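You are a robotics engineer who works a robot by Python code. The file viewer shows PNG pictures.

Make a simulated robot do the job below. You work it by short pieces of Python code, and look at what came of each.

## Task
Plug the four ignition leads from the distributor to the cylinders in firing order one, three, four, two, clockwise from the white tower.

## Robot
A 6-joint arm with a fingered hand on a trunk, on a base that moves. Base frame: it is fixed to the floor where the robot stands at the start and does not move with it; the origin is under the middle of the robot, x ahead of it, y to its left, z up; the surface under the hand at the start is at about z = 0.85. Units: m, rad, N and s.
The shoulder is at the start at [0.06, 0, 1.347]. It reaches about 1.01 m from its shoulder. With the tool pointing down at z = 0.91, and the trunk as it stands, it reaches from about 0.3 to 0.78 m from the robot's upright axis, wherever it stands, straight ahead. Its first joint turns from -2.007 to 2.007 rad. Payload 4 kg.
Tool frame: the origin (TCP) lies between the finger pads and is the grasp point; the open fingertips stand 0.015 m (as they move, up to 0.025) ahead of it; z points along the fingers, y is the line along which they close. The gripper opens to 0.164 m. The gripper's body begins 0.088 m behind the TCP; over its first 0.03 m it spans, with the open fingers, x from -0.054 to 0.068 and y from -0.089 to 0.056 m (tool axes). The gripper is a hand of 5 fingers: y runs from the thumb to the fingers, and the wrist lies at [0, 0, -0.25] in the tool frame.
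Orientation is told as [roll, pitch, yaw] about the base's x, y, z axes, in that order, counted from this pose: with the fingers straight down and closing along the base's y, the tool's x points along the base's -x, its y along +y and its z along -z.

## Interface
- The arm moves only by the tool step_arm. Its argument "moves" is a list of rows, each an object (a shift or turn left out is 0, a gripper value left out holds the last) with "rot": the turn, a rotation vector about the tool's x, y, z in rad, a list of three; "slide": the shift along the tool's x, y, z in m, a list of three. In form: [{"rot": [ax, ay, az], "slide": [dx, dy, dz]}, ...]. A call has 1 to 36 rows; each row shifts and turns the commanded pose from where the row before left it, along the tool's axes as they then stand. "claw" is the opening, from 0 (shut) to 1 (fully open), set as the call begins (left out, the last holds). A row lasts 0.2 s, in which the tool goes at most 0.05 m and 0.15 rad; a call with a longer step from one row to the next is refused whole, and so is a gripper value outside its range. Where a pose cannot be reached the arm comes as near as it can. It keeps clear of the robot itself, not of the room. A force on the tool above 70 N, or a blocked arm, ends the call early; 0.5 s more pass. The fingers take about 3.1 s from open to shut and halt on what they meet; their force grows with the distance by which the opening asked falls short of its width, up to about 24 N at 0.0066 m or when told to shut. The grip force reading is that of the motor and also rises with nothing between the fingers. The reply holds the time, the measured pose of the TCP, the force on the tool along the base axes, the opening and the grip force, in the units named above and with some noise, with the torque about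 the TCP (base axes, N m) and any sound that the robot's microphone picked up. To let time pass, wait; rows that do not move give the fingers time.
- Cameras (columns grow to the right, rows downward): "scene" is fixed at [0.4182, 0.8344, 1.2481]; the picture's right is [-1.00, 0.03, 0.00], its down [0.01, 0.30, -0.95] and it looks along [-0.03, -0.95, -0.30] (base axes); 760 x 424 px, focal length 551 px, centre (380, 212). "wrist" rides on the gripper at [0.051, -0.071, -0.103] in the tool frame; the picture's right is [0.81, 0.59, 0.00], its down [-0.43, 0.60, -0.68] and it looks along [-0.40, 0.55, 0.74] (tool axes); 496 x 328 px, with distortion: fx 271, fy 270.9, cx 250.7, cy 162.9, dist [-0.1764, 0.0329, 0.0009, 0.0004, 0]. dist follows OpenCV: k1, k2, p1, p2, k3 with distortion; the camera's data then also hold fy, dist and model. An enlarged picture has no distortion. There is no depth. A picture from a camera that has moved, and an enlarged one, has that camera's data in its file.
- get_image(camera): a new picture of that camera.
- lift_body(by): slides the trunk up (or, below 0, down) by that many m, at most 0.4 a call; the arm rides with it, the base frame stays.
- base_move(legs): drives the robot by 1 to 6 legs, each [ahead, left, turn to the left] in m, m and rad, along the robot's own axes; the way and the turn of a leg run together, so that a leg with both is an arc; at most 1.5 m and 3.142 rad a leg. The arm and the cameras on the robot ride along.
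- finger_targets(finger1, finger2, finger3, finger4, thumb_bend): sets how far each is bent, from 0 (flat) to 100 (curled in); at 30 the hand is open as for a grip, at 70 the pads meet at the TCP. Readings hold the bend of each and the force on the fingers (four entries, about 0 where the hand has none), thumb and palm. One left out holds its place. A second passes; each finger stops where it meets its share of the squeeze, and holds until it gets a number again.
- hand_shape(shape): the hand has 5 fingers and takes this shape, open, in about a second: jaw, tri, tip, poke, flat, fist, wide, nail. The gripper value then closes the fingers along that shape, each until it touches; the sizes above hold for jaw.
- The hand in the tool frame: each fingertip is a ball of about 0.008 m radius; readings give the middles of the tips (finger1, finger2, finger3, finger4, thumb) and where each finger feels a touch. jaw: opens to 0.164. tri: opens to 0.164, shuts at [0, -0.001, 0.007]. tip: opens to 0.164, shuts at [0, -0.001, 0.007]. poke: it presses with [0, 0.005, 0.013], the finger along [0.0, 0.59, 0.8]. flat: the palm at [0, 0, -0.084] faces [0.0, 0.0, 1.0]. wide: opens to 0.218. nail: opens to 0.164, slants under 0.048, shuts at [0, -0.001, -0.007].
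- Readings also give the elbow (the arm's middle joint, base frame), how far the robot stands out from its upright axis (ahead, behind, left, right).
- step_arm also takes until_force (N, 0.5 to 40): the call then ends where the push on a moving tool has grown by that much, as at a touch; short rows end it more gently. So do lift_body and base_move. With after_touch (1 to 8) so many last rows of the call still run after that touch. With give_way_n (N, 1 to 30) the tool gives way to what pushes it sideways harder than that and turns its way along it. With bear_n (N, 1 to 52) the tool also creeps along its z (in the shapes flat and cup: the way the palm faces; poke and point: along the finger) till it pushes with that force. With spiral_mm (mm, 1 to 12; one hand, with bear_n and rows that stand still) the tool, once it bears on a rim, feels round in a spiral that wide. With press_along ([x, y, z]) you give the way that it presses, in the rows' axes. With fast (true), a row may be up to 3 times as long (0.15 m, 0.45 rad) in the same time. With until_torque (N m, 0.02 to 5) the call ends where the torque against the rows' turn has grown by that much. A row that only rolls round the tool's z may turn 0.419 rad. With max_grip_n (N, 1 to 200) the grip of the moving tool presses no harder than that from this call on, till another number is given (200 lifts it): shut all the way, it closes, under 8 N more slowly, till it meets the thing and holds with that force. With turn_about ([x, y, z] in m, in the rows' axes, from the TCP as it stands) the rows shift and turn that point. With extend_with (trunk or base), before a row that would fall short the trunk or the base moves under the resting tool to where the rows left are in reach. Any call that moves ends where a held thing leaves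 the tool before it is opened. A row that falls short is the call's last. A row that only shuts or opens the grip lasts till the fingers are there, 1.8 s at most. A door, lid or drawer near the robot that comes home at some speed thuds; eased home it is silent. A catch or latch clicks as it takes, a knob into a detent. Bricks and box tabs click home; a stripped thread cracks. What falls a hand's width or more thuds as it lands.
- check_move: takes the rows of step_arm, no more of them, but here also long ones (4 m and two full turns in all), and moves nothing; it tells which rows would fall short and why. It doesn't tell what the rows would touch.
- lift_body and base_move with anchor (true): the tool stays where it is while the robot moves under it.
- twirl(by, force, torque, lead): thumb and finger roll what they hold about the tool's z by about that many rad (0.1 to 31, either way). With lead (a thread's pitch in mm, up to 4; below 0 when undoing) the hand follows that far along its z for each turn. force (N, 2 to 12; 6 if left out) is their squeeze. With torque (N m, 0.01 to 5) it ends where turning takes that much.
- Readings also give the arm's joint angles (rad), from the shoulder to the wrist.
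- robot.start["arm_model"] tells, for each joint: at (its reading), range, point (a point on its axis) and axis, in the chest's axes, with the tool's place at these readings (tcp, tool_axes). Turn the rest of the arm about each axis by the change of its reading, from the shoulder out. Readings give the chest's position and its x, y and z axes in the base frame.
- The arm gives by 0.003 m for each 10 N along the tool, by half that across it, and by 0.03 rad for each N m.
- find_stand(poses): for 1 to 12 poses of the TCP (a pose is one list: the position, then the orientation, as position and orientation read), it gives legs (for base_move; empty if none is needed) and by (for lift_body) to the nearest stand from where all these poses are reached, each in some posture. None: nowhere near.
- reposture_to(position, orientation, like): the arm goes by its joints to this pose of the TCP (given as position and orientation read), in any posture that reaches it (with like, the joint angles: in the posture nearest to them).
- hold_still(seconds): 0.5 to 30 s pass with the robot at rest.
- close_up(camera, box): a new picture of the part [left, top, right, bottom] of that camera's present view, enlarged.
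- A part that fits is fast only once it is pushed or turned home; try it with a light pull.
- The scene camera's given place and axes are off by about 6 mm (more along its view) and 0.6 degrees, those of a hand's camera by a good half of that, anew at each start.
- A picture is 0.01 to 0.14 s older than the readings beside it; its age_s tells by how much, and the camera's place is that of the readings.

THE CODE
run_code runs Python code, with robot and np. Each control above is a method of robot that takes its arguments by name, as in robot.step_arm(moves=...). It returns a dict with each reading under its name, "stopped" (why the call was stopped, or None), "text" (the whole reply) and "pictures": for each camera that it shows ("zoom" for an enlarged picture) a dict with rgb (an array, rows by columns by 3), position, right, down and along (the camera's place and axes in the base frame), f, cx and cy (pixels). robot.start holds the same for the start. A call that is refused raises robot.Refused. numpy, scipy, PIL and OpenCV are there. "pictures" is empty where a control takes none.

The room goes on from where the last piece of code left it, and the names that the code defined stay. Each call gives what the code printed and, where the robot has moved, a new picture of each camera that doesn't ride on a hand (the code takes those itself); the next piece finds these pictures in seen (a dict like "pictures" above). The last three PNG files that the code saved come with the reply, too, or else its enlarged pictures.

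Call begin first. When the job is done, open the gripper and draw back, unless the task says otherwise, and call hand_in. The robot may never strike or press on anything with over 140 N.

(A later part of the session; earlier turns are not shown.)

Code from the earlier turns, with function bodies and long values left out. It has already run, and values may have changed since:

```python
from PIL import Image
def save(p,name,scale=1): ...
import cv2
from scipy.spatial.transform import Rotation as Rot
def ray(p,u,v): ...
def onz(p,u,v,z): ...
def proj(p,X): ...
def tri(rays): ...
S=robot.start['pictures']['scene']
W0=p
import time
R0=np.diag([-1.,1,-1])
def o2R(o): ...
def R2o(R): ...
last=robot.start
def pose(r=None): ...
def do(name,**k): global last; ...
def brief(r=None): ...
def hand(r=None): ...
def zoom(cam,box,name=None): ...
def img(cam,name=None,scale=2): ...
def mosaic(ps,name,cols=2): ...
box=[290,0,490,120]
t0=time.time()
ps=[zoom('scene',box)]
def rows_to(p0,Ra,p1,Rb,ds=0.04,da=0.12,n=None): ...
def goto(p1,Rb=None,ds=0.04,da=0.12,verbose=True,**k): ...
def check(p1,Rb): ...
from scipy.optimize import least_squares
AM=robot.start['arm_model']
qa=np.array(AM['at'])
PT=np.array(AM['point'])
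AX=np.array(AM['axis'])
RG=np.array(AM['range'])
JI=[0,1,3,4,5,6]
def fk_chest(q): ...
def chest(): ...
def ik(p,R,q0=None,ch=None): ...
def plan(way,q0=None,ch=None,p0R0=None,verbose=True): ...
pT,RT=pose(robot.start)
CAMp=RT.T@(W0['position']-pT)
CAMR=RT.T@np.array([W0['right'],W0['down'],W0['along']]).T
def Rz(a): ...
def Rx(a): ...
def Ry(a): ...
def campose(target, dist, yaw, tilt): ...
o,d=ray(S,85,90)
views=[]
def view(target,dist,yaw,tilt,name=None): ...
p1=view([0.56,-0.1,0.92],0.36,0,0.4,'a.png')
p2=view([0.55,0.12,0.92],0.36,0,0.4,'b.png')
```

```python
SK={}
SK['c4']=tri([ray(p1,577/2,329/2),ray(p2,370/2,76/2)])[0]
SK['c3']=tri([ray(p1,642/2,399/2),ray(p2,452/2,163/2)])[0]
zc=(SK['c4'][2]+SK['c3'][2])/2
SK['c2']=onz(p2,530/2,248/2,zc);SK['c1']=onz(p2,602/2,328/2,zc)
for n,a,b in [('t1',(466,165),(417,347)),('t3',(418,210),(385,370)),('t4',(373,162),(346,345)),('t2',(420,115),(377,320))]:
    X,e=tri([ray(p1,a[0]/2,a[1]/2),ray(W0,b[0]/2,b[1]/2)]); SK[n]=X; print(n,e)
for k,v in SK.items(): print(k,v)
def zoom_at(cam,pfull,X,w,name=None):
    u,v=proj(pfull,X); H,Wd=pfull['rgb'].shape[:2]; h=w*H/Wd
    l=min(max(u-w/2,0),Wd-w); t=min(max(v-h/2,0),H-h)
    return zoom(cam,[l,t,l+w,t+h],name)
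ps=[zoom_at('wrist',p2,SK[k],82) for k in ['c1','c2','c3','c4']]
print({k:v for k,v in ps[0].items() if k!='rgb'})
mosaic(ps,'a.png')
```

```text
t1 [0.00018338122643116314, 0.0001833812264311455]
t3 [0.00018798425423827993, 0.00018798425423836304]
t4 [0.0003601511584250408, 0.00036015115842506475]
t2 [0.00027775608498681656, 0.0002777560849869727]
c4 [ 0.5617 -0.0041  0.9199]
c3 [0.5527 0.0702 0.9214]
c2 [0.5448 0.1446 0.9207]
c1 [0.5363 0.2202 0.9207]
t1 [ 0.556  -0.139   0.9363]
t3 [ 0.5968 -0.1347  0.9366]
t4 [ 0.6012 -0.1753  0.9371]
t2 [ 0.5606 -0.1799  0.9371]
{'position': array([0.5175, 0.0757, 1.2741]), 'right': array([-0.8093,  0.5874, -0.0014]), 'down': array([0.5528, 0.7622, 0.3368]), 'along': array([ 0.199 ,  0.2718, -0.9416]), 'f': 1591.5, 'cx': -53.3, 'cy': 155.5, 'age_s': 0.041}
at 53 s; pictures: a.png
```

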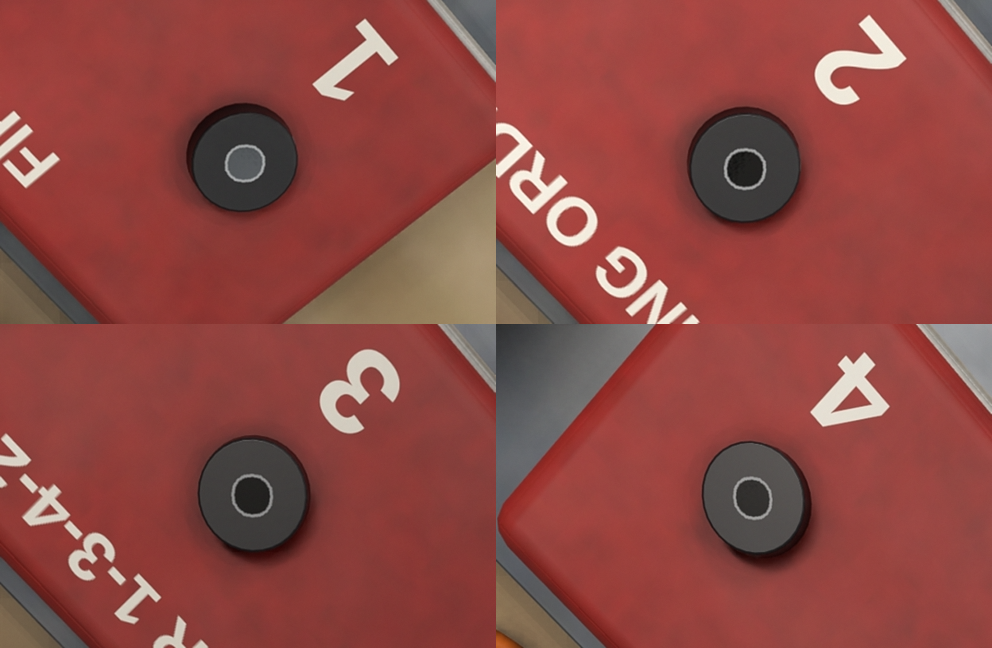

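```python
from scipy.ndimage import map_coordinates, gaussian_filter
def projN(p,X):
    X=np.asarray(X,float)-p['position']
    z=X@p['along']
    return np.stack([p['cx']+p['f']*(X@p['right'])/z,p['cy']+p['f']*(X@p['down'])/z],-1)
TH=np.linspace(0,2*np.pi,48,endpoint=False); CIRC=np.stack([np.cos(TH),np.sin(TH),0*TH],1)
def findring(p,X,white=False,search=0.008):
    g=gaussian_filter(np.asarray(p['rgb'],float).min(2),0.7)
    c=projN(p,X)
    offs=[projN(p,X+CIRC*r)-c for r in ((0.0034,0.0048,0.0048) if white else (0.0035,0.0044,0.0054))]
    s=search*p['f']/np.linalg.norm(X-p['position'])
    def score(U):
        v=[map_coordinates(g,[U[:,None,1]+o[None,:,1],U[:,None,0]+o[None,:,0]],order=1,mode='nearest') for o in offs]
        d=(v[1]-v[0]) if white else np.minimum(v[1]-v[0],v[1]-v[2])
        return np.mean(np.sign(d)*np.sqrt(np.abs(d)),1)
    for rad,st in ((s,1.0),(1.5,0.1)):
        a=np.arange(-rad,rad+1e-6,st);U=c+np.stack(np.meshgrid(a,a),-1).reshape(-1,2)
        sc=score(U);c=U[sc.argmax()]
    return c,sc.max()
OBS=[]
def visible(pf,X):
    u,v=proj(pf,X)
    return 10<v<255 and (90+0.28*max(v-60,0))<u<(410-0.3*max(v-60,0))
def observe(pf,keys=None):
    th=[]
    for k in keys or SK:
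        if not visible(pf,SK[k]): continue
        z=zoom_at('wrist',pf,SK[k],82)
        c,s=findring(z,SK[k],k=='t1')
        im=np.array(z['rgb']).astype(np.uint8).copy(); cv2.circle(im,tuple(int(round(a)) for a in c),2,(0,255,0),-1)
        x0,y0=int(np.clip(c[0]-60,0,376)),int(np.clip(c[1]-60,0,im.shape[0]-120))
        th.append(im[y0:y0+120,x0:x0+120])
        OBS.append(dict(cam='wrist',k=k,p={a:b for a,b in z.items() if a!='rgb'},uv=c,s=s,view=len(views)))
        print(k,np.round(c-projN(z,SK[k]),1),round(s,1),end=' | ')
    print()
    return th
th=observe(p2)
for a in [([0.56,0.11,0.92],0.33,1.2,0.1),([0.57,-0.1,0.92],0.3,1.2,0.1),([0.57,-0.1,0.92],0.3,0.0,-0.1),([0.55,0.1,0.92],0.33,-0.8,0.0),([0.57,-0.1,0.92],0.28,-0.8,0.3)]:
    pf=view(*a)
    if pf is not None: th+=observe(pf)
mosaic(th,'a.png',10)
```

```text
c4 [-1.4  0.5] 8.2 | c3 [-0.6  3.8] 8.9 | c2 [2.3 3.9] 9.2 | c1 [0.8 1.1] 8.2 | 
t 56.6 stop None pos [0.597, 0.0559, 1.1069] ori [-0.079, 0.061, 1.197] F [-0.1, 0.0, 0.8] w 0.1239 gf 0.1 q [-0.143, 0.564, 0.0, 1.82, -0.136, 0.723, -2.524]
   err 0.0024 0.0031
c4 [-3.9 21.5] 8.9 | c3 [-6.2 19. ] 9.4 | c2 [-2.6 20.2] 9.3 | c1 [ 1.1 14.2] 8.7 | 
t 59.5 stop None pos [0.5994, -0.1472, 1.0779] ori [-0.079, 0.061, 1.197] F [-0.1, 0.1, 0.1] w 0.1239 gf 0.0 q [0.236, 0.644, 0.0, 1.777, -0.115, 0.654, -2.915]
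   err 0.0039 0.0031
c4 [ 1.9 20.9] 9.6 | c3 [ 1.2 11.8] 9.2 | c2 [ 3.  12.2] 8.4 | t1 [-1.5 12.9] 12.7 | t3 [ 0.8 16.7] 10.3 | t4 [-2.4 18.9] 9.4 | t2 [-5.  15.3] 8.9 | 
t 62.6 stop None pos [0.52, -0.1653, 1.064] ori [0.089, -0.057, -0.003] F [-0.3, 0.2, -0.2] w 0.1239 gf 0.2 q [0.398, 0.564, 0.0, 1.976, 0.188, 0.59, -2.124]
   err 0.0027 0.0082
c4 [ 7.4 17.9] 10.1 | c3 [ 4.6 11.9] 9.1 | c2 [ 7.  12.1] 8.0 | t1 [1.5 5.4] 12.2 | t3 [6.6 3.9] 9.9 | t4 [7.3 4.6] 10.6 | t2 [5.5 6.1] 11.0 | 
t 65.1 stop None pos [0.4681, 0.0885, 1.0952] ori [0.0, -0.005, -0.8] F [-0.4, 1.4, -0.2] w 0.1238 gf 0.1 q [-0.215, 0.361, 0.0, 2.201, -0.01, 0.578, -0.548]
   err 0.0025 0.005
c4 [-6.6 21.2] 9.8 | c3 [-5.5 20.2] 9.6 | c2 [-5.3 19.8] 9.4 | c1 [-9.9 17.7] 8.9 | 
t 67.7 stop None pos [0.5555, -0.1018, 1.066] ori [-0.248, 0.177, -0.826] F [-0.5, 0.0, -0.5] w 0.1238 gf 0.1 q [0.162, 0.761, 0.0, 1.632, -0.099, 1.04, -0.864]
   err 0.001 0.0052
c4 [3.9 9.3] 10.1 | t1 [-8.8  6.2] 12.7 | t3 [-4.4  3.5] 10.4 | t4 [-2.3  4.4] 10.3 | t2 [-3.1  5.8] 9.3 |
at 68 s; pictures: scene, a.png
```

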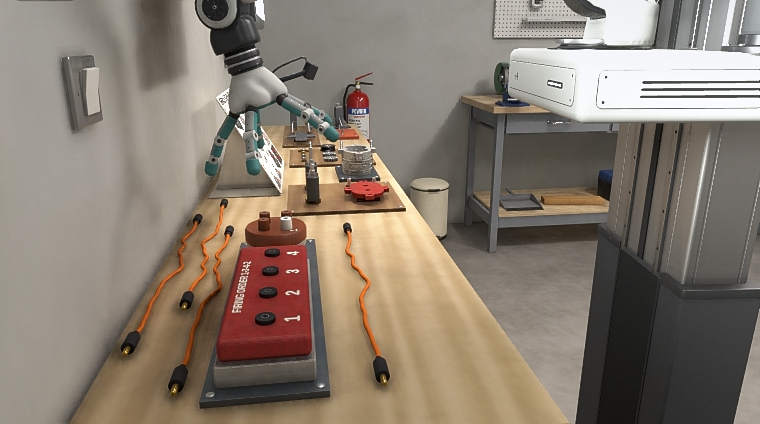

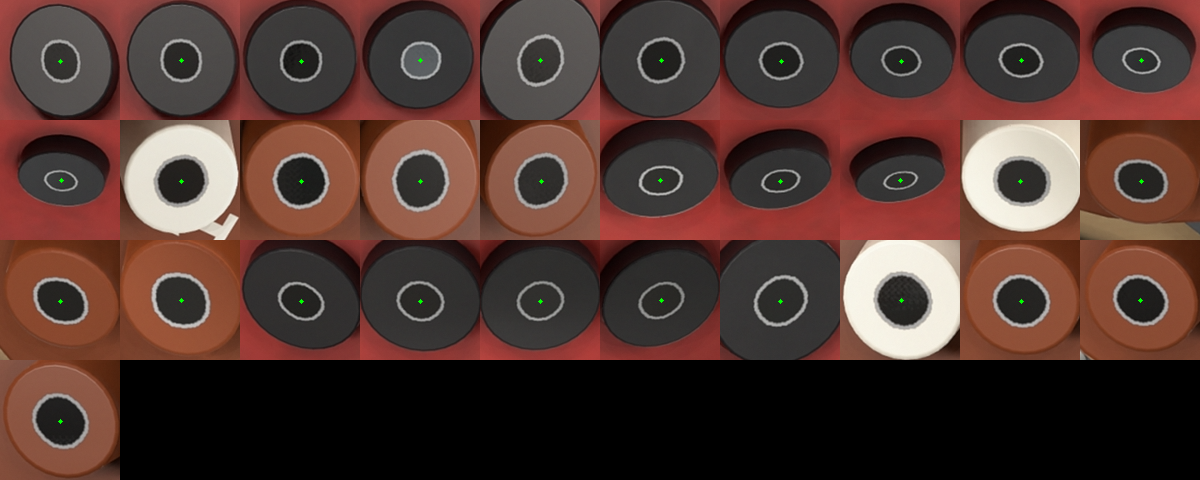

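```python
th=[]
for a in [([0.58,-0.157,0.937],0.2,-0.8,0.0),([0.58,-0.157,0.937],0.2,0.6,0.0),([0.555,0.04,0.92],0.21,0.6,0.0),([0.54,0.18,0.92],0.21,0.0,0.0),([0.54,0.18,0.92],0.24,-1.8,0.0),([0.55,0.05,0.92],0.3,-2.6,0.1),([0.58,-0.157,0.937],0.24,-2.6,0.1)]:
    pf=view(*a)
    if pf is not None: th+=observe(pf)
goto([0.45,-0.1,1.12],Rz(-1.57)@R0)
sf=img('scene')
for k in SK:
    z=zoom_at('scene',sf,SK[k],126)
    c,s=findring(z,SK[k],k=='t1',0.012)
    im=np.array(z['rgb']).astype(np.uint8).copy(); cv2.circle(im,tuple(int(round(a)) for a in c),2,(0,255,0),-1)
    x0,y0=int(c[0]-60),int(c[1]-60); th.append(im[y0:y0+120,x0:x0+120])
    OBS.append(dict(cam='scene',k=k,p={a:b for a,b in z.items() if a!='rgb'},uv=c,s=s,view=-1)); print(k,c-projN(z,SK[k]),s)
mosaic(th,'a.png',10)
```

```text
t 69.5 stop None pos [0.5632, -0.1628, 1.0038] ori [0.001, 0.001, -0.805] F [0.3, -0.2, -0.2] w 0.1239 gf 0.3 q [0.314, 0.771, 0.0, 1.791, 0.003, 0.578, -1.082]
   err 0.0034 0.0052
t1 [-21.6  17. ] 11.7 | t3 [-15.   12.1] 10.3 | t4 [-12.8  12.3] 10.7 | t2 [-15.1  16.2] 11.1 | 
t 72.8 stop None pos [0.5813, -0.171, 1.0033] ori [0.002, 0.0, 0.609] F [0.5, -0.1, 0.4] w 0.1239 gf 0.2 q [0.319, 0.81, 0.0, 1.714, 0.003, 0.618, -2.503]
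   err 0.0017 0.0092
c4 [ 5.5 22.5] 7.8 | c3 [ 3.1 13.9] 8.2 | t1 [-0.2  8.2] 12.4 | t3 [3.2 8. ] 11.4 | t4 [ 1.6 10. ] 11.7 | t2 [-2.1  9. ] 11.7 | 
t 74.9 stop None pos [0.5581, 0.0195, 0.9971] ori [0.0, -0.001, 0.604] F [0.3, 0.2, 0.1] w 0.1239 gf 0.1 q [-0.035, 0.737, 0.0, 1.897, 0.002, 0.506, -2.142]
   err 0.0036 0.0041
c4 [ 3.1 30.9] 11.1 | c3 [ 0.5 22.5] 9.7 | c2 [ 3.9 21.5] 9.2 | c1 [ 4.5 14.6] 8.9 | 
t 77.1 stop None pos [0.5274, 0.1627, 0.9941] ori [0.001, -0.003, 0.001] F [0.0, -0.8, 0.2] w 0.1239 gf 0.0 q [-0.333, 0.735, 0.0, 1.911, 0.0, 0.492, -1.237]
   err 0.0016 0.0033
c2 [ 0.1 37.2] 10.2 | c1 [-3.7 26.5] 10.7 | 
t 81.5 stop None pos [0.5152, 0.2089, 1.0206] ori [-0.003, 0.003, -1.801] F [-0.8, 0.8, 0.7] w 0.1239 gf 0.0 q [-0.426, 0.682, 0.0, 1.906, 0.005, 0.552, 0.651]
   err 0.0021 0.0044
c4 [-6.7 17.1] 9.7 | c3 [-4.2 15. ] 10.1 | c2 [-7.7 18.2] 10.4 | c1 [-13.8  23.7] 9.9 | 
t 83.9 stop None pos [0.5542, 0.0987, 1.0779] ori [-0.077, 0.054, -2.602] F [0.0, -0.5, -0.8] w 0.1239 gf 0.1 q [-0.15, 0.555, 0.0, 1.936, 0.157, 0.634, 1.054]
   err 0.0031 0.0062
c4 [-11.1  20.3] 9.3 | c3 [-10.9  17.6] 7.9 | c2 [-15.7  19.9] 8.2 | t1 [-6.9  4.9] 13.6 | t3 [-8.4  3.2] 9.2 | t4 [-6.9  1. ] 8.6 | t2 [-6.3  1. ] 8.6 | 
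t 86.2 stop None pos [0.5804, -0.1284, 1.0421] ori [-0.082, 0.058, -2.6] F [0.2, 0.0, 0.9] w 0.1239 gf 0.0 q [0.29, 0.714, 0.0, 1.77, 0.155, 0.684, 0.614]
   err 0.0032 0.0028
t1 [ 51.4 -40.4] 4.0 | t3 [-11.4  21.8] 8.8 | t4 [-9.7 16.3] 9.3 | t2 [-5.7 15.2] 1.7 | 
t 89.1 stop None pos [0.4493, -0.1009, 1.1203] ori [-0.001, 0.002, -1.574] F [-0.3, 0.3, -0.8] w 0.1239 gf 0.1 q [0.257, 0.276, 0.0, 2.241, 0.003, 0.625, -0.257]
   err 0.0012 0.0046
c4 [-28.4642   3.4358] 6.982502577180173
c3 [-30.6289   7.9711] 7.822039259033794
c2 [-30.0444   4.1556] 7.99102017952475
c1 [-30.5248  -0.1248] 8.960095468753766
t1 [-27.7905  17.8095] 11.179738223566744
t3 [-27.0108  19.3892] 5.655410953245384
t4 [-27.3148  20.4852] 5.55101550719962
t2 [-27.3811  20.2189] 5.201886111632054
at 89 s; pictures: scene, a.png
```

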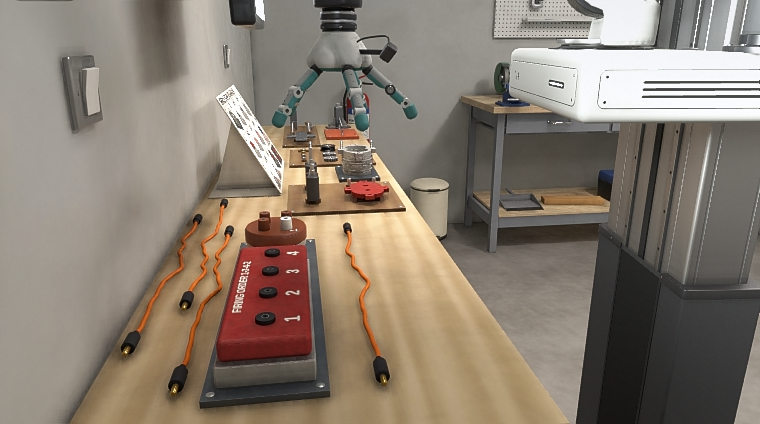

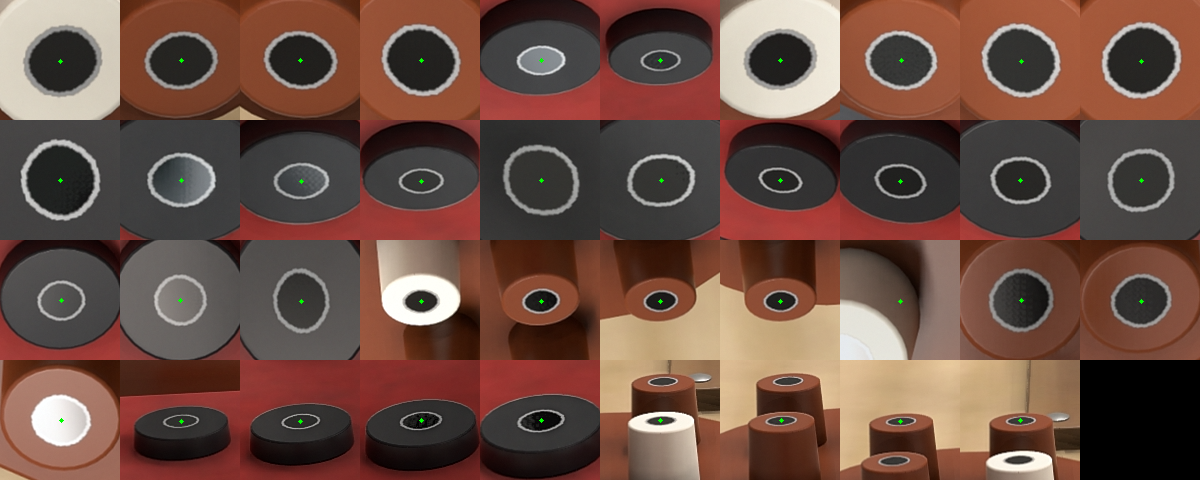

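```python
KEYS=list(SK)
def corr(p,d):
    Rc=np.array([p['right'],p['down'],p['along']]).T
    U,_,Vt=np.linalg.svd(Rc);Rc=U@Vt
    R2=Rc@Rot.from_rotvec(d[3:]).as_matrix()
    q=dict(p);q['position']=np.array(p['position'])+Rc@d[:3];q['right'],q['down'],q['along']=R2.T
    return q
GO=[o for o in OBS if o['s']>4.5]
def res(x,raw=False):
    out=[]
    for o in GO:
        p=corr(o['p'],x[:6] if o['cam']=='wrist' else x[6:12]); X=x[12+3*KEYS.index(o['k']):][:3]
        dist=(X-p['position'])@p['along']
        e=(projN(p,X)-o['uv'])/p['f']*dist
        out.append(e if raw else e/(0.0002+0.0008*dist if o['cam']=='wrist' else 0.0003))
    if raw: return np.array(out)
    return np.r_[np.ravel(out),x[:3]/0.003,x[3:6]/0.006,x[6:9]/0.006,x[9:12]/0.01]
x0=np.r_[np.zeros(12),np.ravel([SK[k] for k in KEYS])]
s=least_squares(res,x0,loss='soft_l1',x_scale=1e-3)
DW,DS=s.x[:6],s.x[6:12]; print(DW,DS)
e=res(s.x,True); print('rms mm',np.sqrt((e**2).mean())*1e3,np.abs(e).max()*1e3); print(e[-8:]*1e3)
cov=np.linalg.inv(s.jac.T@s.jac); print(np.sqrt(np.diag(cov))[:18]*1e3)
for i,k in enumerate(KEYS): SK[k]=s.x[12+3*i:15+3*i]; print(k,SK[k])
print([np.linalg.norm(SK[a]-SK[b]) for a,b in [('c1','c2'),('c2','c3'),('c3','c4'),('t1','t3'),('t3','t4'),('t4','t2'),('t2','t1')]])
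def cal(p,cam): return corr(p,DW if cam=='wrist' else DS)
P2=cal(p2,'wrist');P1=cal(p1,'wrist');SC=cal(S,'scene')
for n,a,b in [('A1',(748,217),(381,368)),('B1',(505,395),(178,378)),('C1',(294,232),(187,299)),('D1',(359,374),(130,342))]:
    print(n,tri([ray(P2,a[0]/2,a[1]/2),ray(SC,*b)]))
for a in [(160,215),(300,335),(450,465),(530,535),(650,448),(740,380)]: print('edge',onz(P2,a[0]/2,a[1]/2,0.85))
for n,(u,v) in dict(edge1=(568,424),edge2=(400,190),wall1=(70,424),wall2=(215,190)).items(): print(n,onz(SC,u,v,0.85))
```

```text
[ 0.0012 -0.0008 -0.0048 -0.0014 -0.0016  0.0024] [ 0.0032 -0.001  -0.0044  0.0062  0.0068  0.0014]
rms mm 0.49375286939457236 1.5308719912786015
[[ 0.089  -0.0517]
 [ 0.1171 -0.0284]
 [ 0.0042  0.0178]
 [-0.1105  0.0361]
 [ 0.0843 -0.0092]
 [-0.1171 -0.0173]
 [-0.1292 -0.0051]
 [ 0.0598  0.0556]]
[0.384  0.7658 0.8947 1.3861 1.2762 1.1952 3.0071 3.0407 5.3842 3.0848 2.6829 7.1014 0.1729 0.2372 0.8767 0.1859 0.239  0.8676]
c4 [ 0.5603 -0.0042  0.926 ]
c3 [0.5519 0.0704 0.9258]
c2 [0.5437 0.1451 0.9258]
c1 [0.5354 0.2198 0.9258]
t1 [ 0.555  -0.1401  0.9381]
t3 [ 0.5958 -0.1355  0.9381]
t4 [ 0.6003 -0.1763  0.9382]
t2 [ 0.5595 -0.1808  0.9382]
[np.float64(0.0751593410789707), np.float64(0.07515965133436288), np.float64(0.0750433161342809), np.float64(0.04107106956346142), np.float64(0.04105833883147564), np.float64(0.041061770967870025), np.float64(0.04096195101937343)]
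A1 (array([0.3917, 0.2366, 0.8601]), [0.0006300962558044472, 0.0006300962558045212])
B1 (array([0.6398, 0.2487, 0.8593]), [0.00017824991553033208, 0.00017824991553037624])
C1 (array([0.6918, 0.0338, 0.8603]), [0.0007162475106809065, 0.0007162475106807302])
D1 (array([0.7317, 0.1594, 0.8578]), [0.0010192695107860757, 0.0010192695107861822])
edge [ 0.782  -0.0538  0.85  ]
edge [0.7528 0.1021 0.85  ]
edge [0.7275 0.282  0.85  ]
edge [0.7153 0.3958 0.85  ]
edge [0.5659 0.3782 0.85  ]
edge [0.463  0.3673 0.85  ]
edge1 [0.1908 0.337  0.85  ]
edge2 [ 0.305  -0.6662  0.85  ]
wall1 [0.7363 0.3181 0.85  ]
wall2 [ 0.8273 -0.6834  0.85  ]
at 89 s; pictures: none, as the robot has not moved
```

```python
pf=view([0.39,0.24,0.86],0.24,-1.8,0.45)
z=zoom_at('wrist',cal(pf,'wrist'),[0.39,0.24,0.86],130); za=cal(z,'wrist'); save(z,'a.png',2)
z=zoom_at('scene',SC,[0.39,0.24,0.86],126); zb=cal(z,'scene'); save(z,'b.png',1)
```

```text
t 92.1 stop None pos [0.396, 0.2311, 0.9647] ori [-0.375, 0.259, -1.85] F [-0.1, 1.3, 0.4] w 0.1239 gf 0.0 q [-0.349, 0.789, 0.0, 2.061, 0.791, 0.611, -0.148]
   err 0.002 0.0024
at 93 s; pictures: scene, a.png, b.png
```

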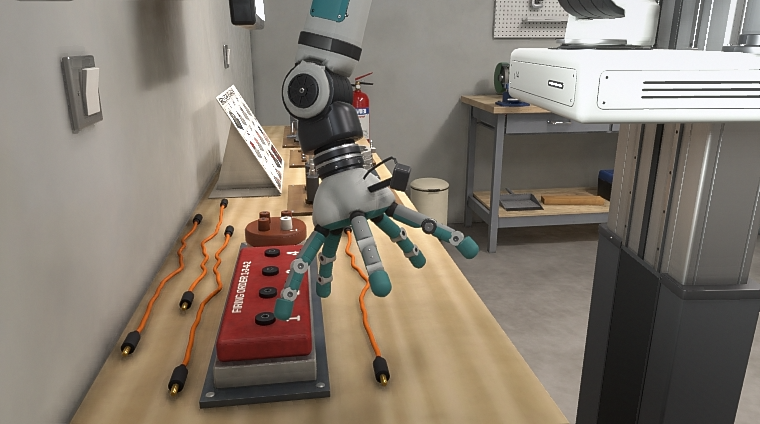

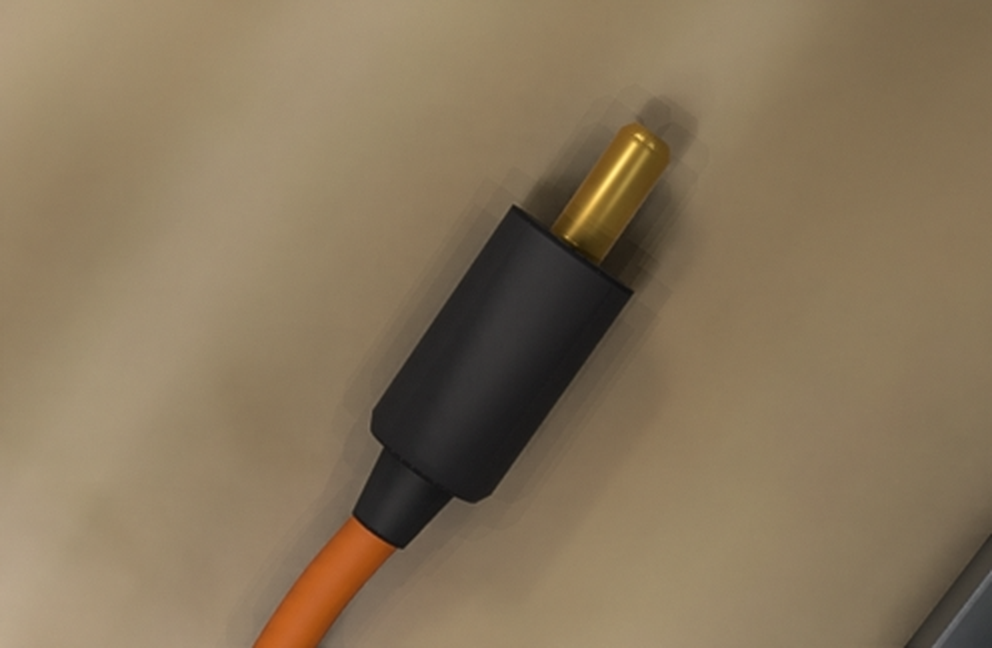

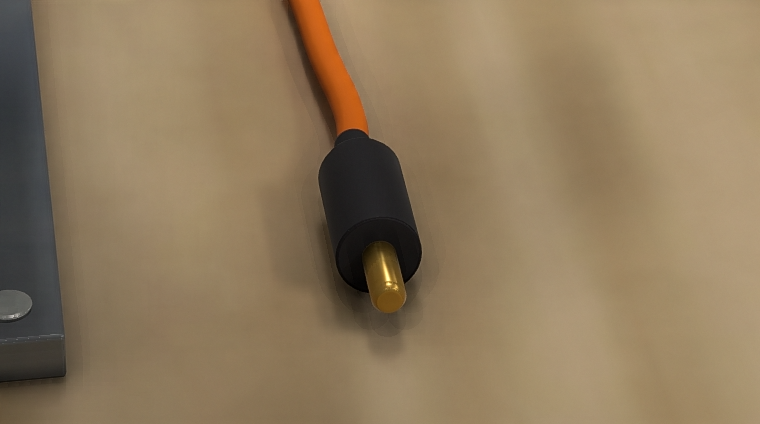

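```python
print('tip',tri([ray(za,653/2,130/2),ray(zb,389,299)]),'face',tri([ray(za,573/2,248/2),ray(zb,378.5,255)]))
pts={n:onz(za,u/2,v/2,0.859) for n,(u,v) in dict(tip=(653,130),f1=(514,205),f2=(633,292),r1=(371,425),r2=(484,501),s1=(353,514),s2=(403,548),p1=(552,230),p2=(600,263)).items()}
f=(pts['f1']+pts['f2'])/2;rr=(pts['r1']+pts['r2'])/2;ss=(pts['s1']+pts['s2'])/2
N=np.linalg.norm
print('dia',N(pts['f1']-pts['f2']),'pin d',N(pts['p1']-pts['p2']),'pin',N(pts['tip']-f),'boot',N(f-rr),'relief',N(rr-ss),'cable',N(pts['s1']-pts['s2']),f,(f-rr)/N(f-rr))
# engine frame
ey=SK['c1']-SK['c4'];ey[2]=0;ey/=N(ey);ex=np.cross(ey,[0,0,1]);EO=(SK['c1']+SK['c4'])/2;EO[2]=0
def toE(X): X=np.asarray(X)-EO; return np.stack([X@ex,X@ey,X[...,2]],-1)
print(ex,ey)
for a in [(275,92),(578,407),(692,318)]: print('cover',toE(onz(P2,a[0]/2,a[1]/2,0.917)))
for a in [(438,15),(301,155)]: print('plate',toE(onz(P1,a[0]/2,a[1]/2,0.857)))
for a in [(342,160),(510,160),(425,72),(420,247)]: print('dist',toE(onz(P1,a[0]/2,a[1]/2,0.915)))
print('dc',toE(np.mean([SK[k] for k in ['t1','t2','t3','t4']],0)))
for a in [(160,215),(300,335),(450,465),(530,535),(650,448)]: print('edge',toE(onz(P2,a[0]/2,a[1]/2,0.85)))
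for (u,v) in [(568,424),(400,190),(70,424),(215,190),(200,406),(330,395),(208,197),(283,195),(288,214),(405,210)]: print((u,v),toE(onz(SC,u,v,0.85)))
goto([0.42,0.2,1.05])
```

```text
tip (array([0.3888, 0.2698, 0.8592]), [0.000604146492328855, 0.0006041464923288672]) face (array([0.3904, 0.2535, 0.8586]), [0.0004172946421488443, 0.00041729464214884275])
dia 0.01757195562381609 pin d 0.0069457631624515095 pin 0.016399916813996183 boot 0.03130336936112265 relief 0.010580132287924812 cable 0.007516520040690769 [0.3901 0.2536 0.859 ] [-0.1064  0.9943  0.    ]
[ 0.9939  0.1105 -0.    ] [-0.1105  0.9939  0.    ]
cover [ 0.0515 -0.1537  0.917 ]
cover [0.0534 0.1527 0.917 ]
cover [-0.0533  0.1539  0.917 ]
plate [-0.0742 -0.342   0.857 ]
plate [ 0.0738 -0.3426  0.857 ]
dist [ 0.039  -0.3069  0.915 ]
dist [-0.0424 -0.2301  0.915 ]
dist [-0.0404 -0.3085  0.915 ]
dist [ 0.0423 -0.2287  0.915 ]
dc [ 0.0002 -0.2676  0.9381]
edge [ 0.2149 -0.1864  0.85  ]
edge [ 0.2031 -0.0283  0.85  ]
edge [0.1978 0.1533 0.85  ]
edge [0.1982 0.2677 0.85  ]
edge [0.0479 0.2668 0.85  ]
(568, 424) [-0.3295  0.2673  0.85  ]
(400, 190) [-0.3269 -0.7424  0.85  ]
(70, 424) [0.2105 0.1882 0.85  ]
(215, 190) [ 0.1903 -0.8172  0.85  ]
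(200, 406) [0.0748 0.1765 0.85  ]
(330, 395) [-0.0744  0.1774  0.85  ]
(208, 197) [ 0.1989 -0.7442  0.85  ]
(283, 195) [-0.0008 -0.7358  0.85  ]
(288, 214) [-0.0164 -0.5577  0.85  ]
(405, 210) [-0.3043 -0.5497  0.85  ]
t 94.4 stop None pos [0.421, 0.2012, 1.0527] ori [-0.375, 0.259, -1.85] F [-0.2, -0.5, 0.9] w 0.1239 gf 0.0 q [-0.264, 0.578, 0.0, 2.087, 0.599, 0.773, -0.002]
   err 0.0031 0.0
at 94 s; pictures: scene
```

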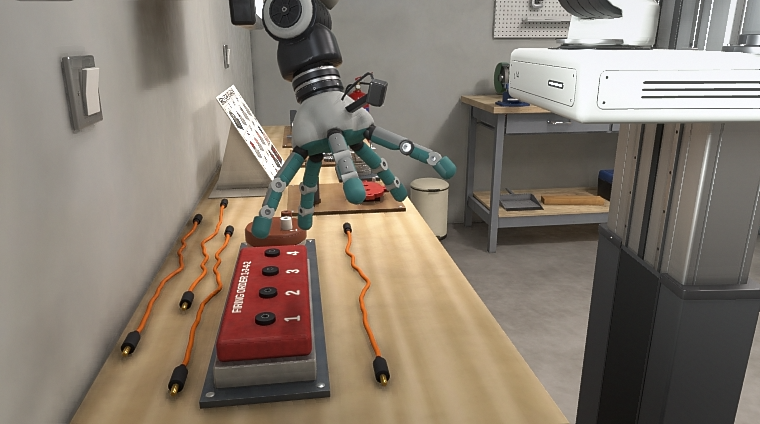

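```python
Z=np.array([0,0,1.])
def udir(deg): return np.array([np.cos(np.radians(deg)),np.sin(np.radians(deg)),0])
def Rpick(d,a,udeg):
    d=np.array(d,float);d=d/N(d); up=Z-d*(d@Z);up/=N(up)
    zt=np.sin(a)*d-np.cos(a)*up; u=-np.cos(a)*d-np.sin(a)*up
    ut=udir(udeg)
    return np.array([u,np.cross(zt,u),zt]).T@np.array([ut,np.cross(Z,ut),Z])
Rv=Rpick([1,0,0],0,126)
plan([([0.42,0.25,1.08],Rv)])
Rv2=Rpick([-1,0,0],0,126)
plan([([0.42,0.25,1.08],Rv2)])
goto([0.42,0.25,1.08],Rv2)
do('finger_targets',finger3=100,finger2=62,finger4=62); do('hold_still',seconds=3); hand()
z1=cal(zoom_at('scene',SC,np.array(last['position'])+[0,0,0.06],330),'scene'); save(z1,'a.png',2); r1=last
w=img('wrist','b.png')
```

```text
[0.42 0.25 1.08] q [-0.61  0.44  2.13  0.    0.57  3.12] margin -0.12 err 0.0 min|q6| 0.43
[0.42 0.25 1.08] q [-0.61  0.44  2.13  0.    0.57 -0.02] margin 0.44 err 0.0 min|q6| 0.57
t 96.5 stop None pos [0.4201, 0.248, 1.0803] ori [0.006, -0.003, -0.941] F [0.5, 0.1, -0.5] w 0.1239 gf 0.1 q [-0.604, 0.433, 0.0, 2.14, 0.0, 0.56, -0.026]
   err 0.002 0.0069
bend [0.0, 62.0, 99.0, 62.0, 0.0] ff [0.1, 0.0, 0.0, 0.0, 0.0, 0.1] tips [[0.1124, -0.0355, -0.0111], [0.0136, 0.0199, 0.0078], [0.013, -0.0174, -0.0462], [-0.0231, -0.0068, 0.0071], [0.0003, -0.1189, -0.0126]]
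at 101 s; pictures: scene, a.png, b.png
```

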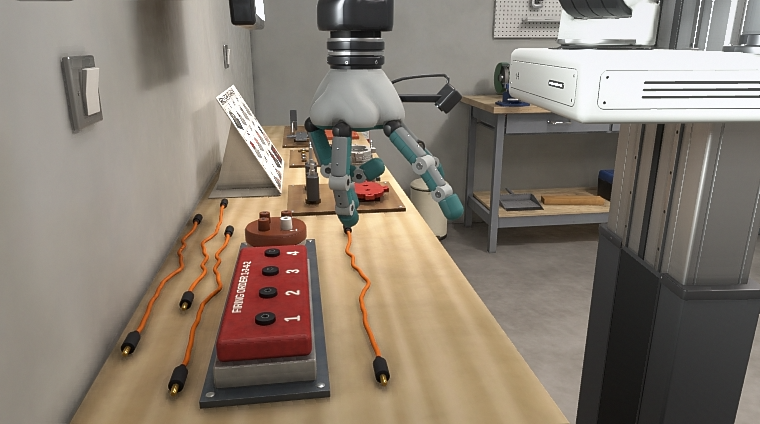

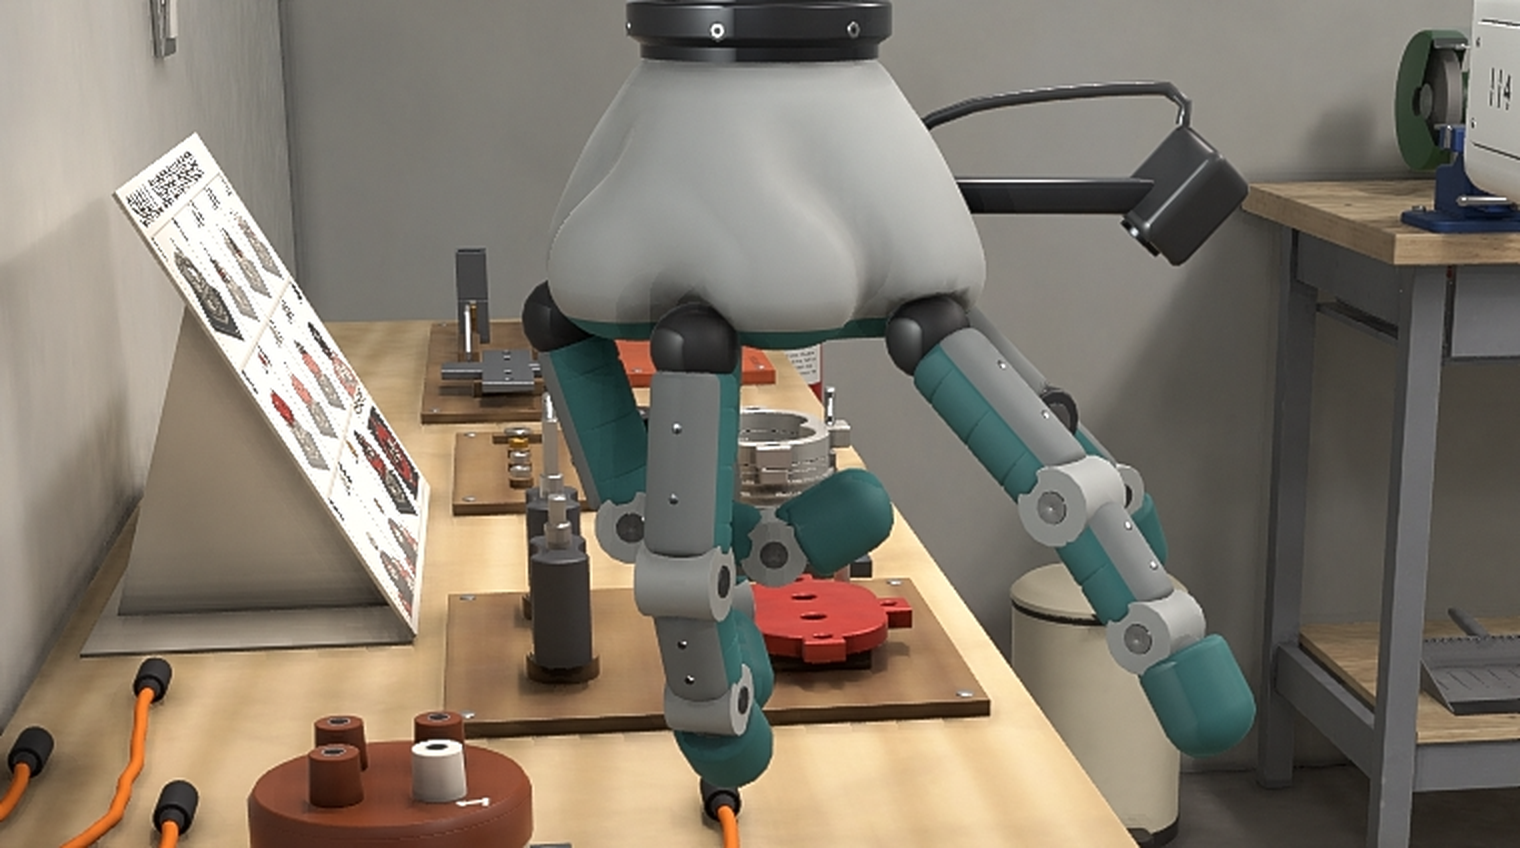

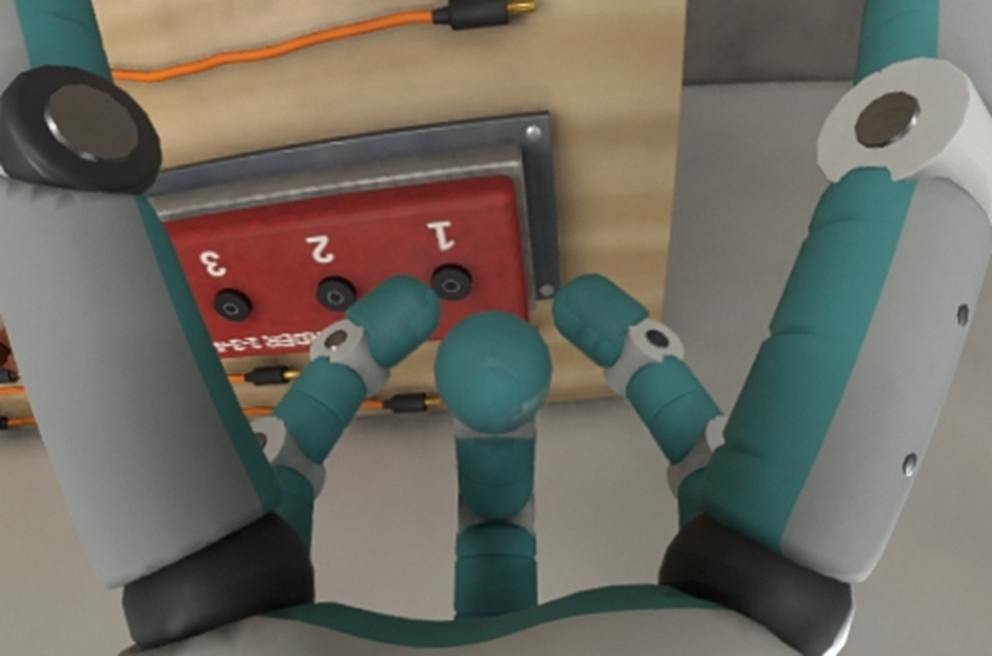

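```python
FANG=[-18,54,126,198,270]
KB=[0,30,45,60,70,80,100]
KF=np.array([[(0.085,-0.053),(0.105,-0.028),(0.118,-0.0105)],[(0.075,-0.045),(0.087,-0.014),(0.0895,0.007)],[(0.064,-0.039),(0.066,-0.011),(0.06,0.007)],[(0.052,-0.036),(0.042,-0.007),(0.027,0.007)],[(0.047,-0.036),(0.027,-0.006),(0.0085,0.007)],[(0.04,-0.036),(0.013,-0.016),(-0.009,-0.008)],[(0.027,-0.04),(-0.004,-0.035),(-0.021,-0.047)]])
def hand_spheres(bend):
    out=[];nm=[]
    for i,(an,b) in enumerate(zip(FANG,bend)):
        u=udir(an); J=[(0.046,-0.087)]+[(np.interp(b,KB,KF[:,j,0]),np.interp(b,KB,KF[:,j,1])) for j in range(3)]
        J=[u*r+Z*z for r,z in J]
        for j in range(3):
            for t in np.linspace(0,1,5,endpoint=False): out.append(np.r_[J[j]*(1-t)+J[j+1]*t,0.0095 if j<2 else 0.009]); nm.append('f%d.%d'%(i+1,j))
        out.append(np.r_[J[3],0.008]); nm.append('f%d.tip'%(i+1))
        out.append(np.r_[u*0.036-Z*0.103,0.021]); nm.append('palm')
    for z,r in [(-0.125,0.045),(-0.16,0.035),(-0.19,0.037),(-0.215,0.05),(-0.25,0.065)]: out.append([0,0,z,r]); nm.append('wrist')
    out.append(np.r_[udir(306)*0.1-Z*0.113,0.02]); nm.append('cam'); out.append(np.r_[udir(306)*0.07-Z*0.125,0.018]); nm.append('cam')
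    return np.array(out),nm
def sdbox(P,lo,hi):
    lo=np.array(lo);hi=np.array(hi);q=np.abs(P-(lo+hi)/2)-(hi-lo)/2
    return N(np.maximum(q,0),axis=1)+np.minimum(q.max(1),0)
def sdcyl(P,c,r,z0,z1):
    q=np.stack([np.hypot(P[:,0]-c[0],P[:,1]-c[1])-r,np.abs(P[:,2]-(z0+z1)/2)-(z1-z0)/2],1)
    return N(np.maximum(q,0),axis=1)+np.minimum(q.max(1),0)
PLUGGED=set()
WALL=0.198
def env(Pw):
    P=toE(Pw)
    D={'table':sdbox(P,[-0.33,-3,0.7],[0.2,0.267,0.85]),'wall':WALL-P[:,0],'plate':sdbox(P,[-0.075,-0.343,0.8],[0.075,0.177,0.858]),
       'cover':sdbox(P,[-0.056,-0.155,0.8],[0.056,0.155,0.92]),'dist':sdcyl(P,[0,-0.2676],0.059,0.8,0.919),
       'board':sdbox(P,[-0.31,-0.9,0.8],[-0.01,-0.55,0.87]),'items':sdbox(P,[-0.27,-0.9,0.8],[-0.04,-0.58,0.97]),'poster':sdbox(P,[0,-1.1,0.8],[0.2,-0.735,1.15]),'switch':sdbox(P,[0.165,-0.08,1.12],[0.2,0.08,1.26])}
    for k,v in SK.items():
        c=toE(v); D[k]=sdcyl(P,c,0.0125,0.8,c[2])
        if k in PLUGGED: D['plug_'+k]=np.minimum(sdcyl(P,c,0.009,c[2],c[2]+0.033),sdcyl(P,c,0.005,c[2],c[2]+0.055))
    return D
def clear(p,R,bend=None,q=None,ch=None):
    sp,nm=hand_spheres(last['bend'] if bend is None else bend)
    Pw=sp[:,:3]@R.T+p; rad=sp[:,3]; nm=list(nm)
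    if q is not None:
        c,C=ch or chest(); pts=fk_chest(q)[2]
        ex_=[C@(pts[5]*(1-t)+pts[3]*t)+c for t in np.linspace(0.15,1,7)]
        Pw=np.r_[Pw,ex_]; rad=np.r_[rad,[0.06]*7]; nm+=['arm']*7
    out={}
    for k,d in env(Pw).items():
        d=d-rad;i=d.argmin();out[k]=(round(float(d[i]),4),nm[i])
    return out
def plan(way,bend=None,q0=None,ch=None,p0R0=None,verbose=True,show=0.03):
    p0,Ra=p0R0 or pose(); q=q0; worst=9; wc=9
    for p1,Rb in way:
        p1=np.array(p1,float)
        rv=Rot.from_matrix(Ra.T@Rb).as_rotvec()
        n=max(1,int(np.ceil(max(N(p1-p0)/0.025,N(rv)/0.12))))
        mm=9;ee=0;w6=9;cl={}
        for i in range(1,n+1):
            p=p0+(p1-p0)*i/n;R=Ra@Rot.from_rotvec(rv*i/n).as_matrix()
            q,e,m=ik(p,R,q,ch); mm=min(mm,m);ee=max(ee,e);w6=min(w6,abs(q[5]))
            for k,v in clear(p,R,bend,q,ch).items():
                if k not in cl or v[0]<cl[k][0]: cl[k]=v
        if verbose: print(np.round(p1,3),'q',np.round(q[JI],2),'margin',round(mm,2),'err',round(ee,4),'min|q6|',round(w6,2),{k:v for k,v in cl.items() if v[0]<show})
        worst=min(worst,mm if ee<1e-3 else -1); wc=min(wc,min(v[0] for v in cl.values()))
        p0,Ra=p1,Rb
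    return worst,wc,q
def go(p,R=None,minc=0.004,**k):
    R=pose()[1] if R is None else R
    w,wc,q=plan([(p,R)],verbose=False)
    if w<0.02 or wc<minc:
        plan([(p,R)]); raise RuntimeError('path not clear')
    return goto(np.array(p,float),R,**k)
UW=126; PIN_T=udir(UW)*0.0055+Z*0.007
A=np.radians(45)
face=np.array([0.3902,0.2536,0.859]); d=np.array([-0.1064,0.9943,0])
Rg=Rpick(d,A,UW); Pg=face-d*0.017-Rg@PIN_T
plan([(Pg+Z*0.1,Rg),(Pg+Z*0.04,Rg),(Pg,Rg)])
go(Pg+Z*0.1,Rg); go(Pg+Z*0.035,Rg); do('hold_still',seconds=0.5); brief()
w=cal(img('wrist','a.png'),'wrist')
zb=cal(zoom_at('scene',SC,face+Z*0.05,260,'b.png'),'scene')
```

```text
[0.392 0.236 0.968] q [-0.16  0.86  2.22  1.57  0.79 -0.55] margin 0.34 err 0.0 min|q6| 0.56 {}
[0.392 0.236 0.908] q [-0.16  1.04  2.12  1.65  0.79 -0.66] margin 0.37 err 0.0 min|q6| 0.79 {'cover': (0.0269, 'f2.1')}
[0.392 0.236 0.868] q [-0.16  1.16  2.04  1.69  0.79 -0.71] margin 0.49 err 0.0 min|q6| 0.79 {'table': (-0.0002, 'f2.tip'), 'plate': (0.018, 'f2.1'), 'cover': (0.0268, 'f2.1')}
t 104.1 stop None pos [0.3926, 0.2365, 0.9687] ori [-0.676, 0.428, -2.559] F [-0.4, -0.2, -0.3] w 0.1238 gf 0.0 q [-0.169, 0.859, 0.0, 2.227, 1.578, 0.782, -0.552]
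   err 0.0013 0.0039
t 105.0 stop None pos [0.391, 0.2346, 0.9025] ori [-0.678, 0.427, -2.559] F [0.1, 0.3, -0.8] w 0.1238 gf 0.0 q [-0.164, 1.059, 0.0, 2.112, 1.658, 0.787, -0.672]
   err 0.0016 0.0026
t 105.5 stop None pos [0.3903, 0.2359, 0.9013] ori [-0.678, 0.425, -2.558] F [0.4, -0.5, -0.1] w 0.1238 gf 0.0 q [-0.166, 1.058, 0.0, 2.114, 1.662, 0.785, -0.674]
at 105 s; pictures: scene, a.png, b.png
```

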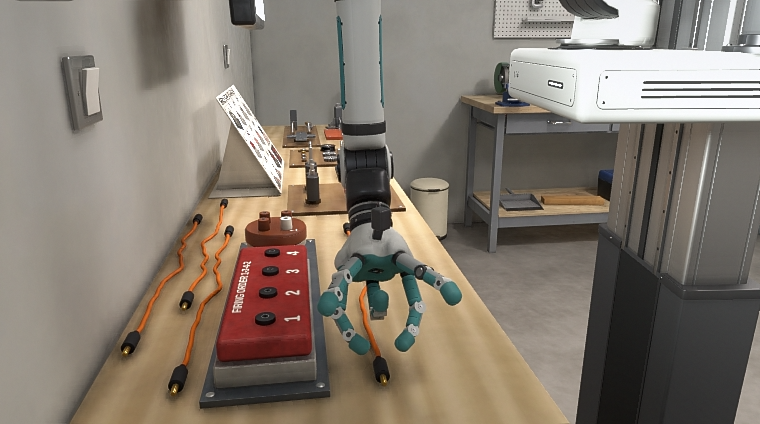

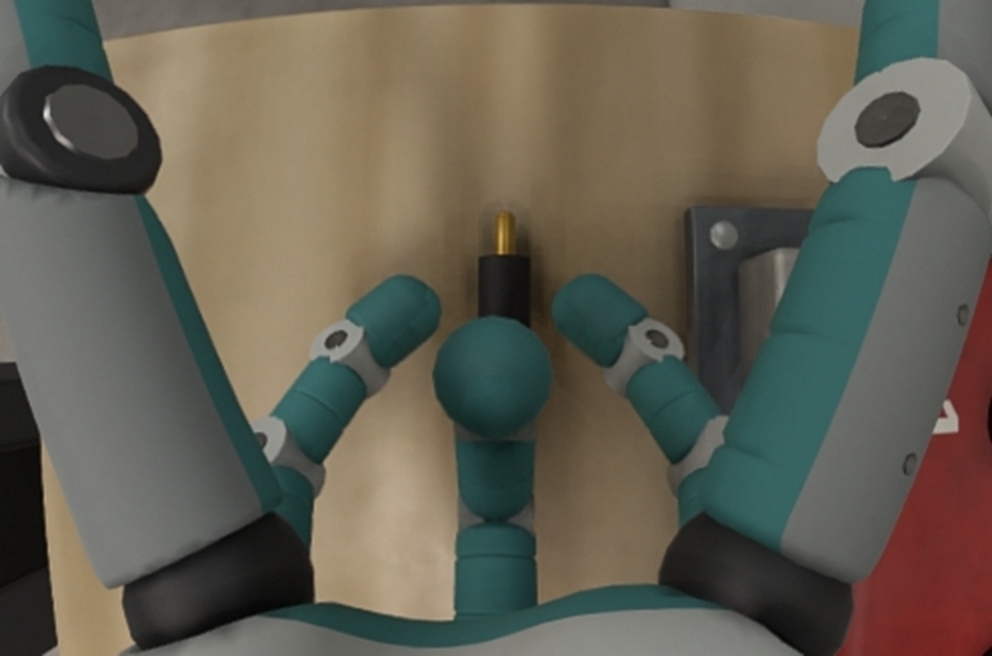

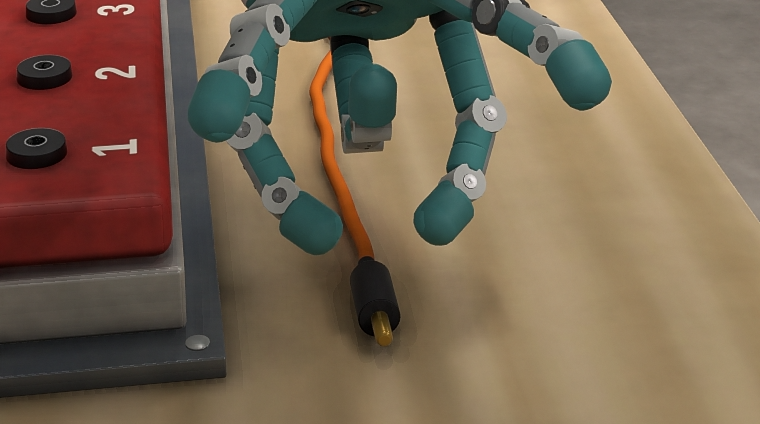

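```python
L=[do('hold_still',seconds=0.5) for i in range(5)]
print(np.array([l['position']+l['orientation'] for l in L]))
def rel(dp=(0,0,0),dr=(0,0,0),about=None,ds=0.02,da=0.1,still=0,n=None,**k):
    p,R=pose(); dR=Rot.from_rotvec(np.array(dr,float)).as_matrix()
    dp=np.array(dp,float)
    if about is not None: dp=dp+(about+dR@(p-about))-p
    rows=rows_to(p,R,p+dp,dR@R,ds,da,n)+[{}]*still
    return do('step_arm',moves=rows,**k)
w=cal(img('wrist'),'wrist')
z=cal(zoom_at('wrist',w,face,130),'wrist')
def draw(p,pts,name,scale=2):
    im=cv2.resize(np.asarray(p['rgb']).astype(np.uint8),None,fx=scale,fy=scale,interpolation=cv2.INTER_CUBIC)
    for X in pts:
        u,v=proj(p,X); cv2.circle(im,(int(round((u+.5)*scale)),int(round((v+.5)*scale))),2,(0,255,0),-1)
    if name: Image.fromarray(im).save(name)
    return im
p,R=pose()
draw(z,[face,face+d*0.0165,p+R@PIN_T]+[p+R@np.array(t) for t in last['fingertips'][1:4:2]],'a.png')
print(p+R@PIN_T, face-d*0.017)
```

```text
[[ 0.3903  0.2359  0.9014 -0.678   0.425  -2.558 ]
 [ 0.3903  0.2359  0.9014 -0.678   0.425  -2.558 ]
 [ 0.3903  0.2359  0.9014 -0.678   0.425  -2.558 ]
 [ 0.3903  0.2359  0.9014 -0.678   0.425  -2.558 ]
 [ 0.3903  0.2359  0.9014 -0.678   0.425  -2.558 ]]
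[0.3902 0.2369 0.8926] [0.392  0.2367 0.859 ]
at 108 s; pictures: scene, a.png
```

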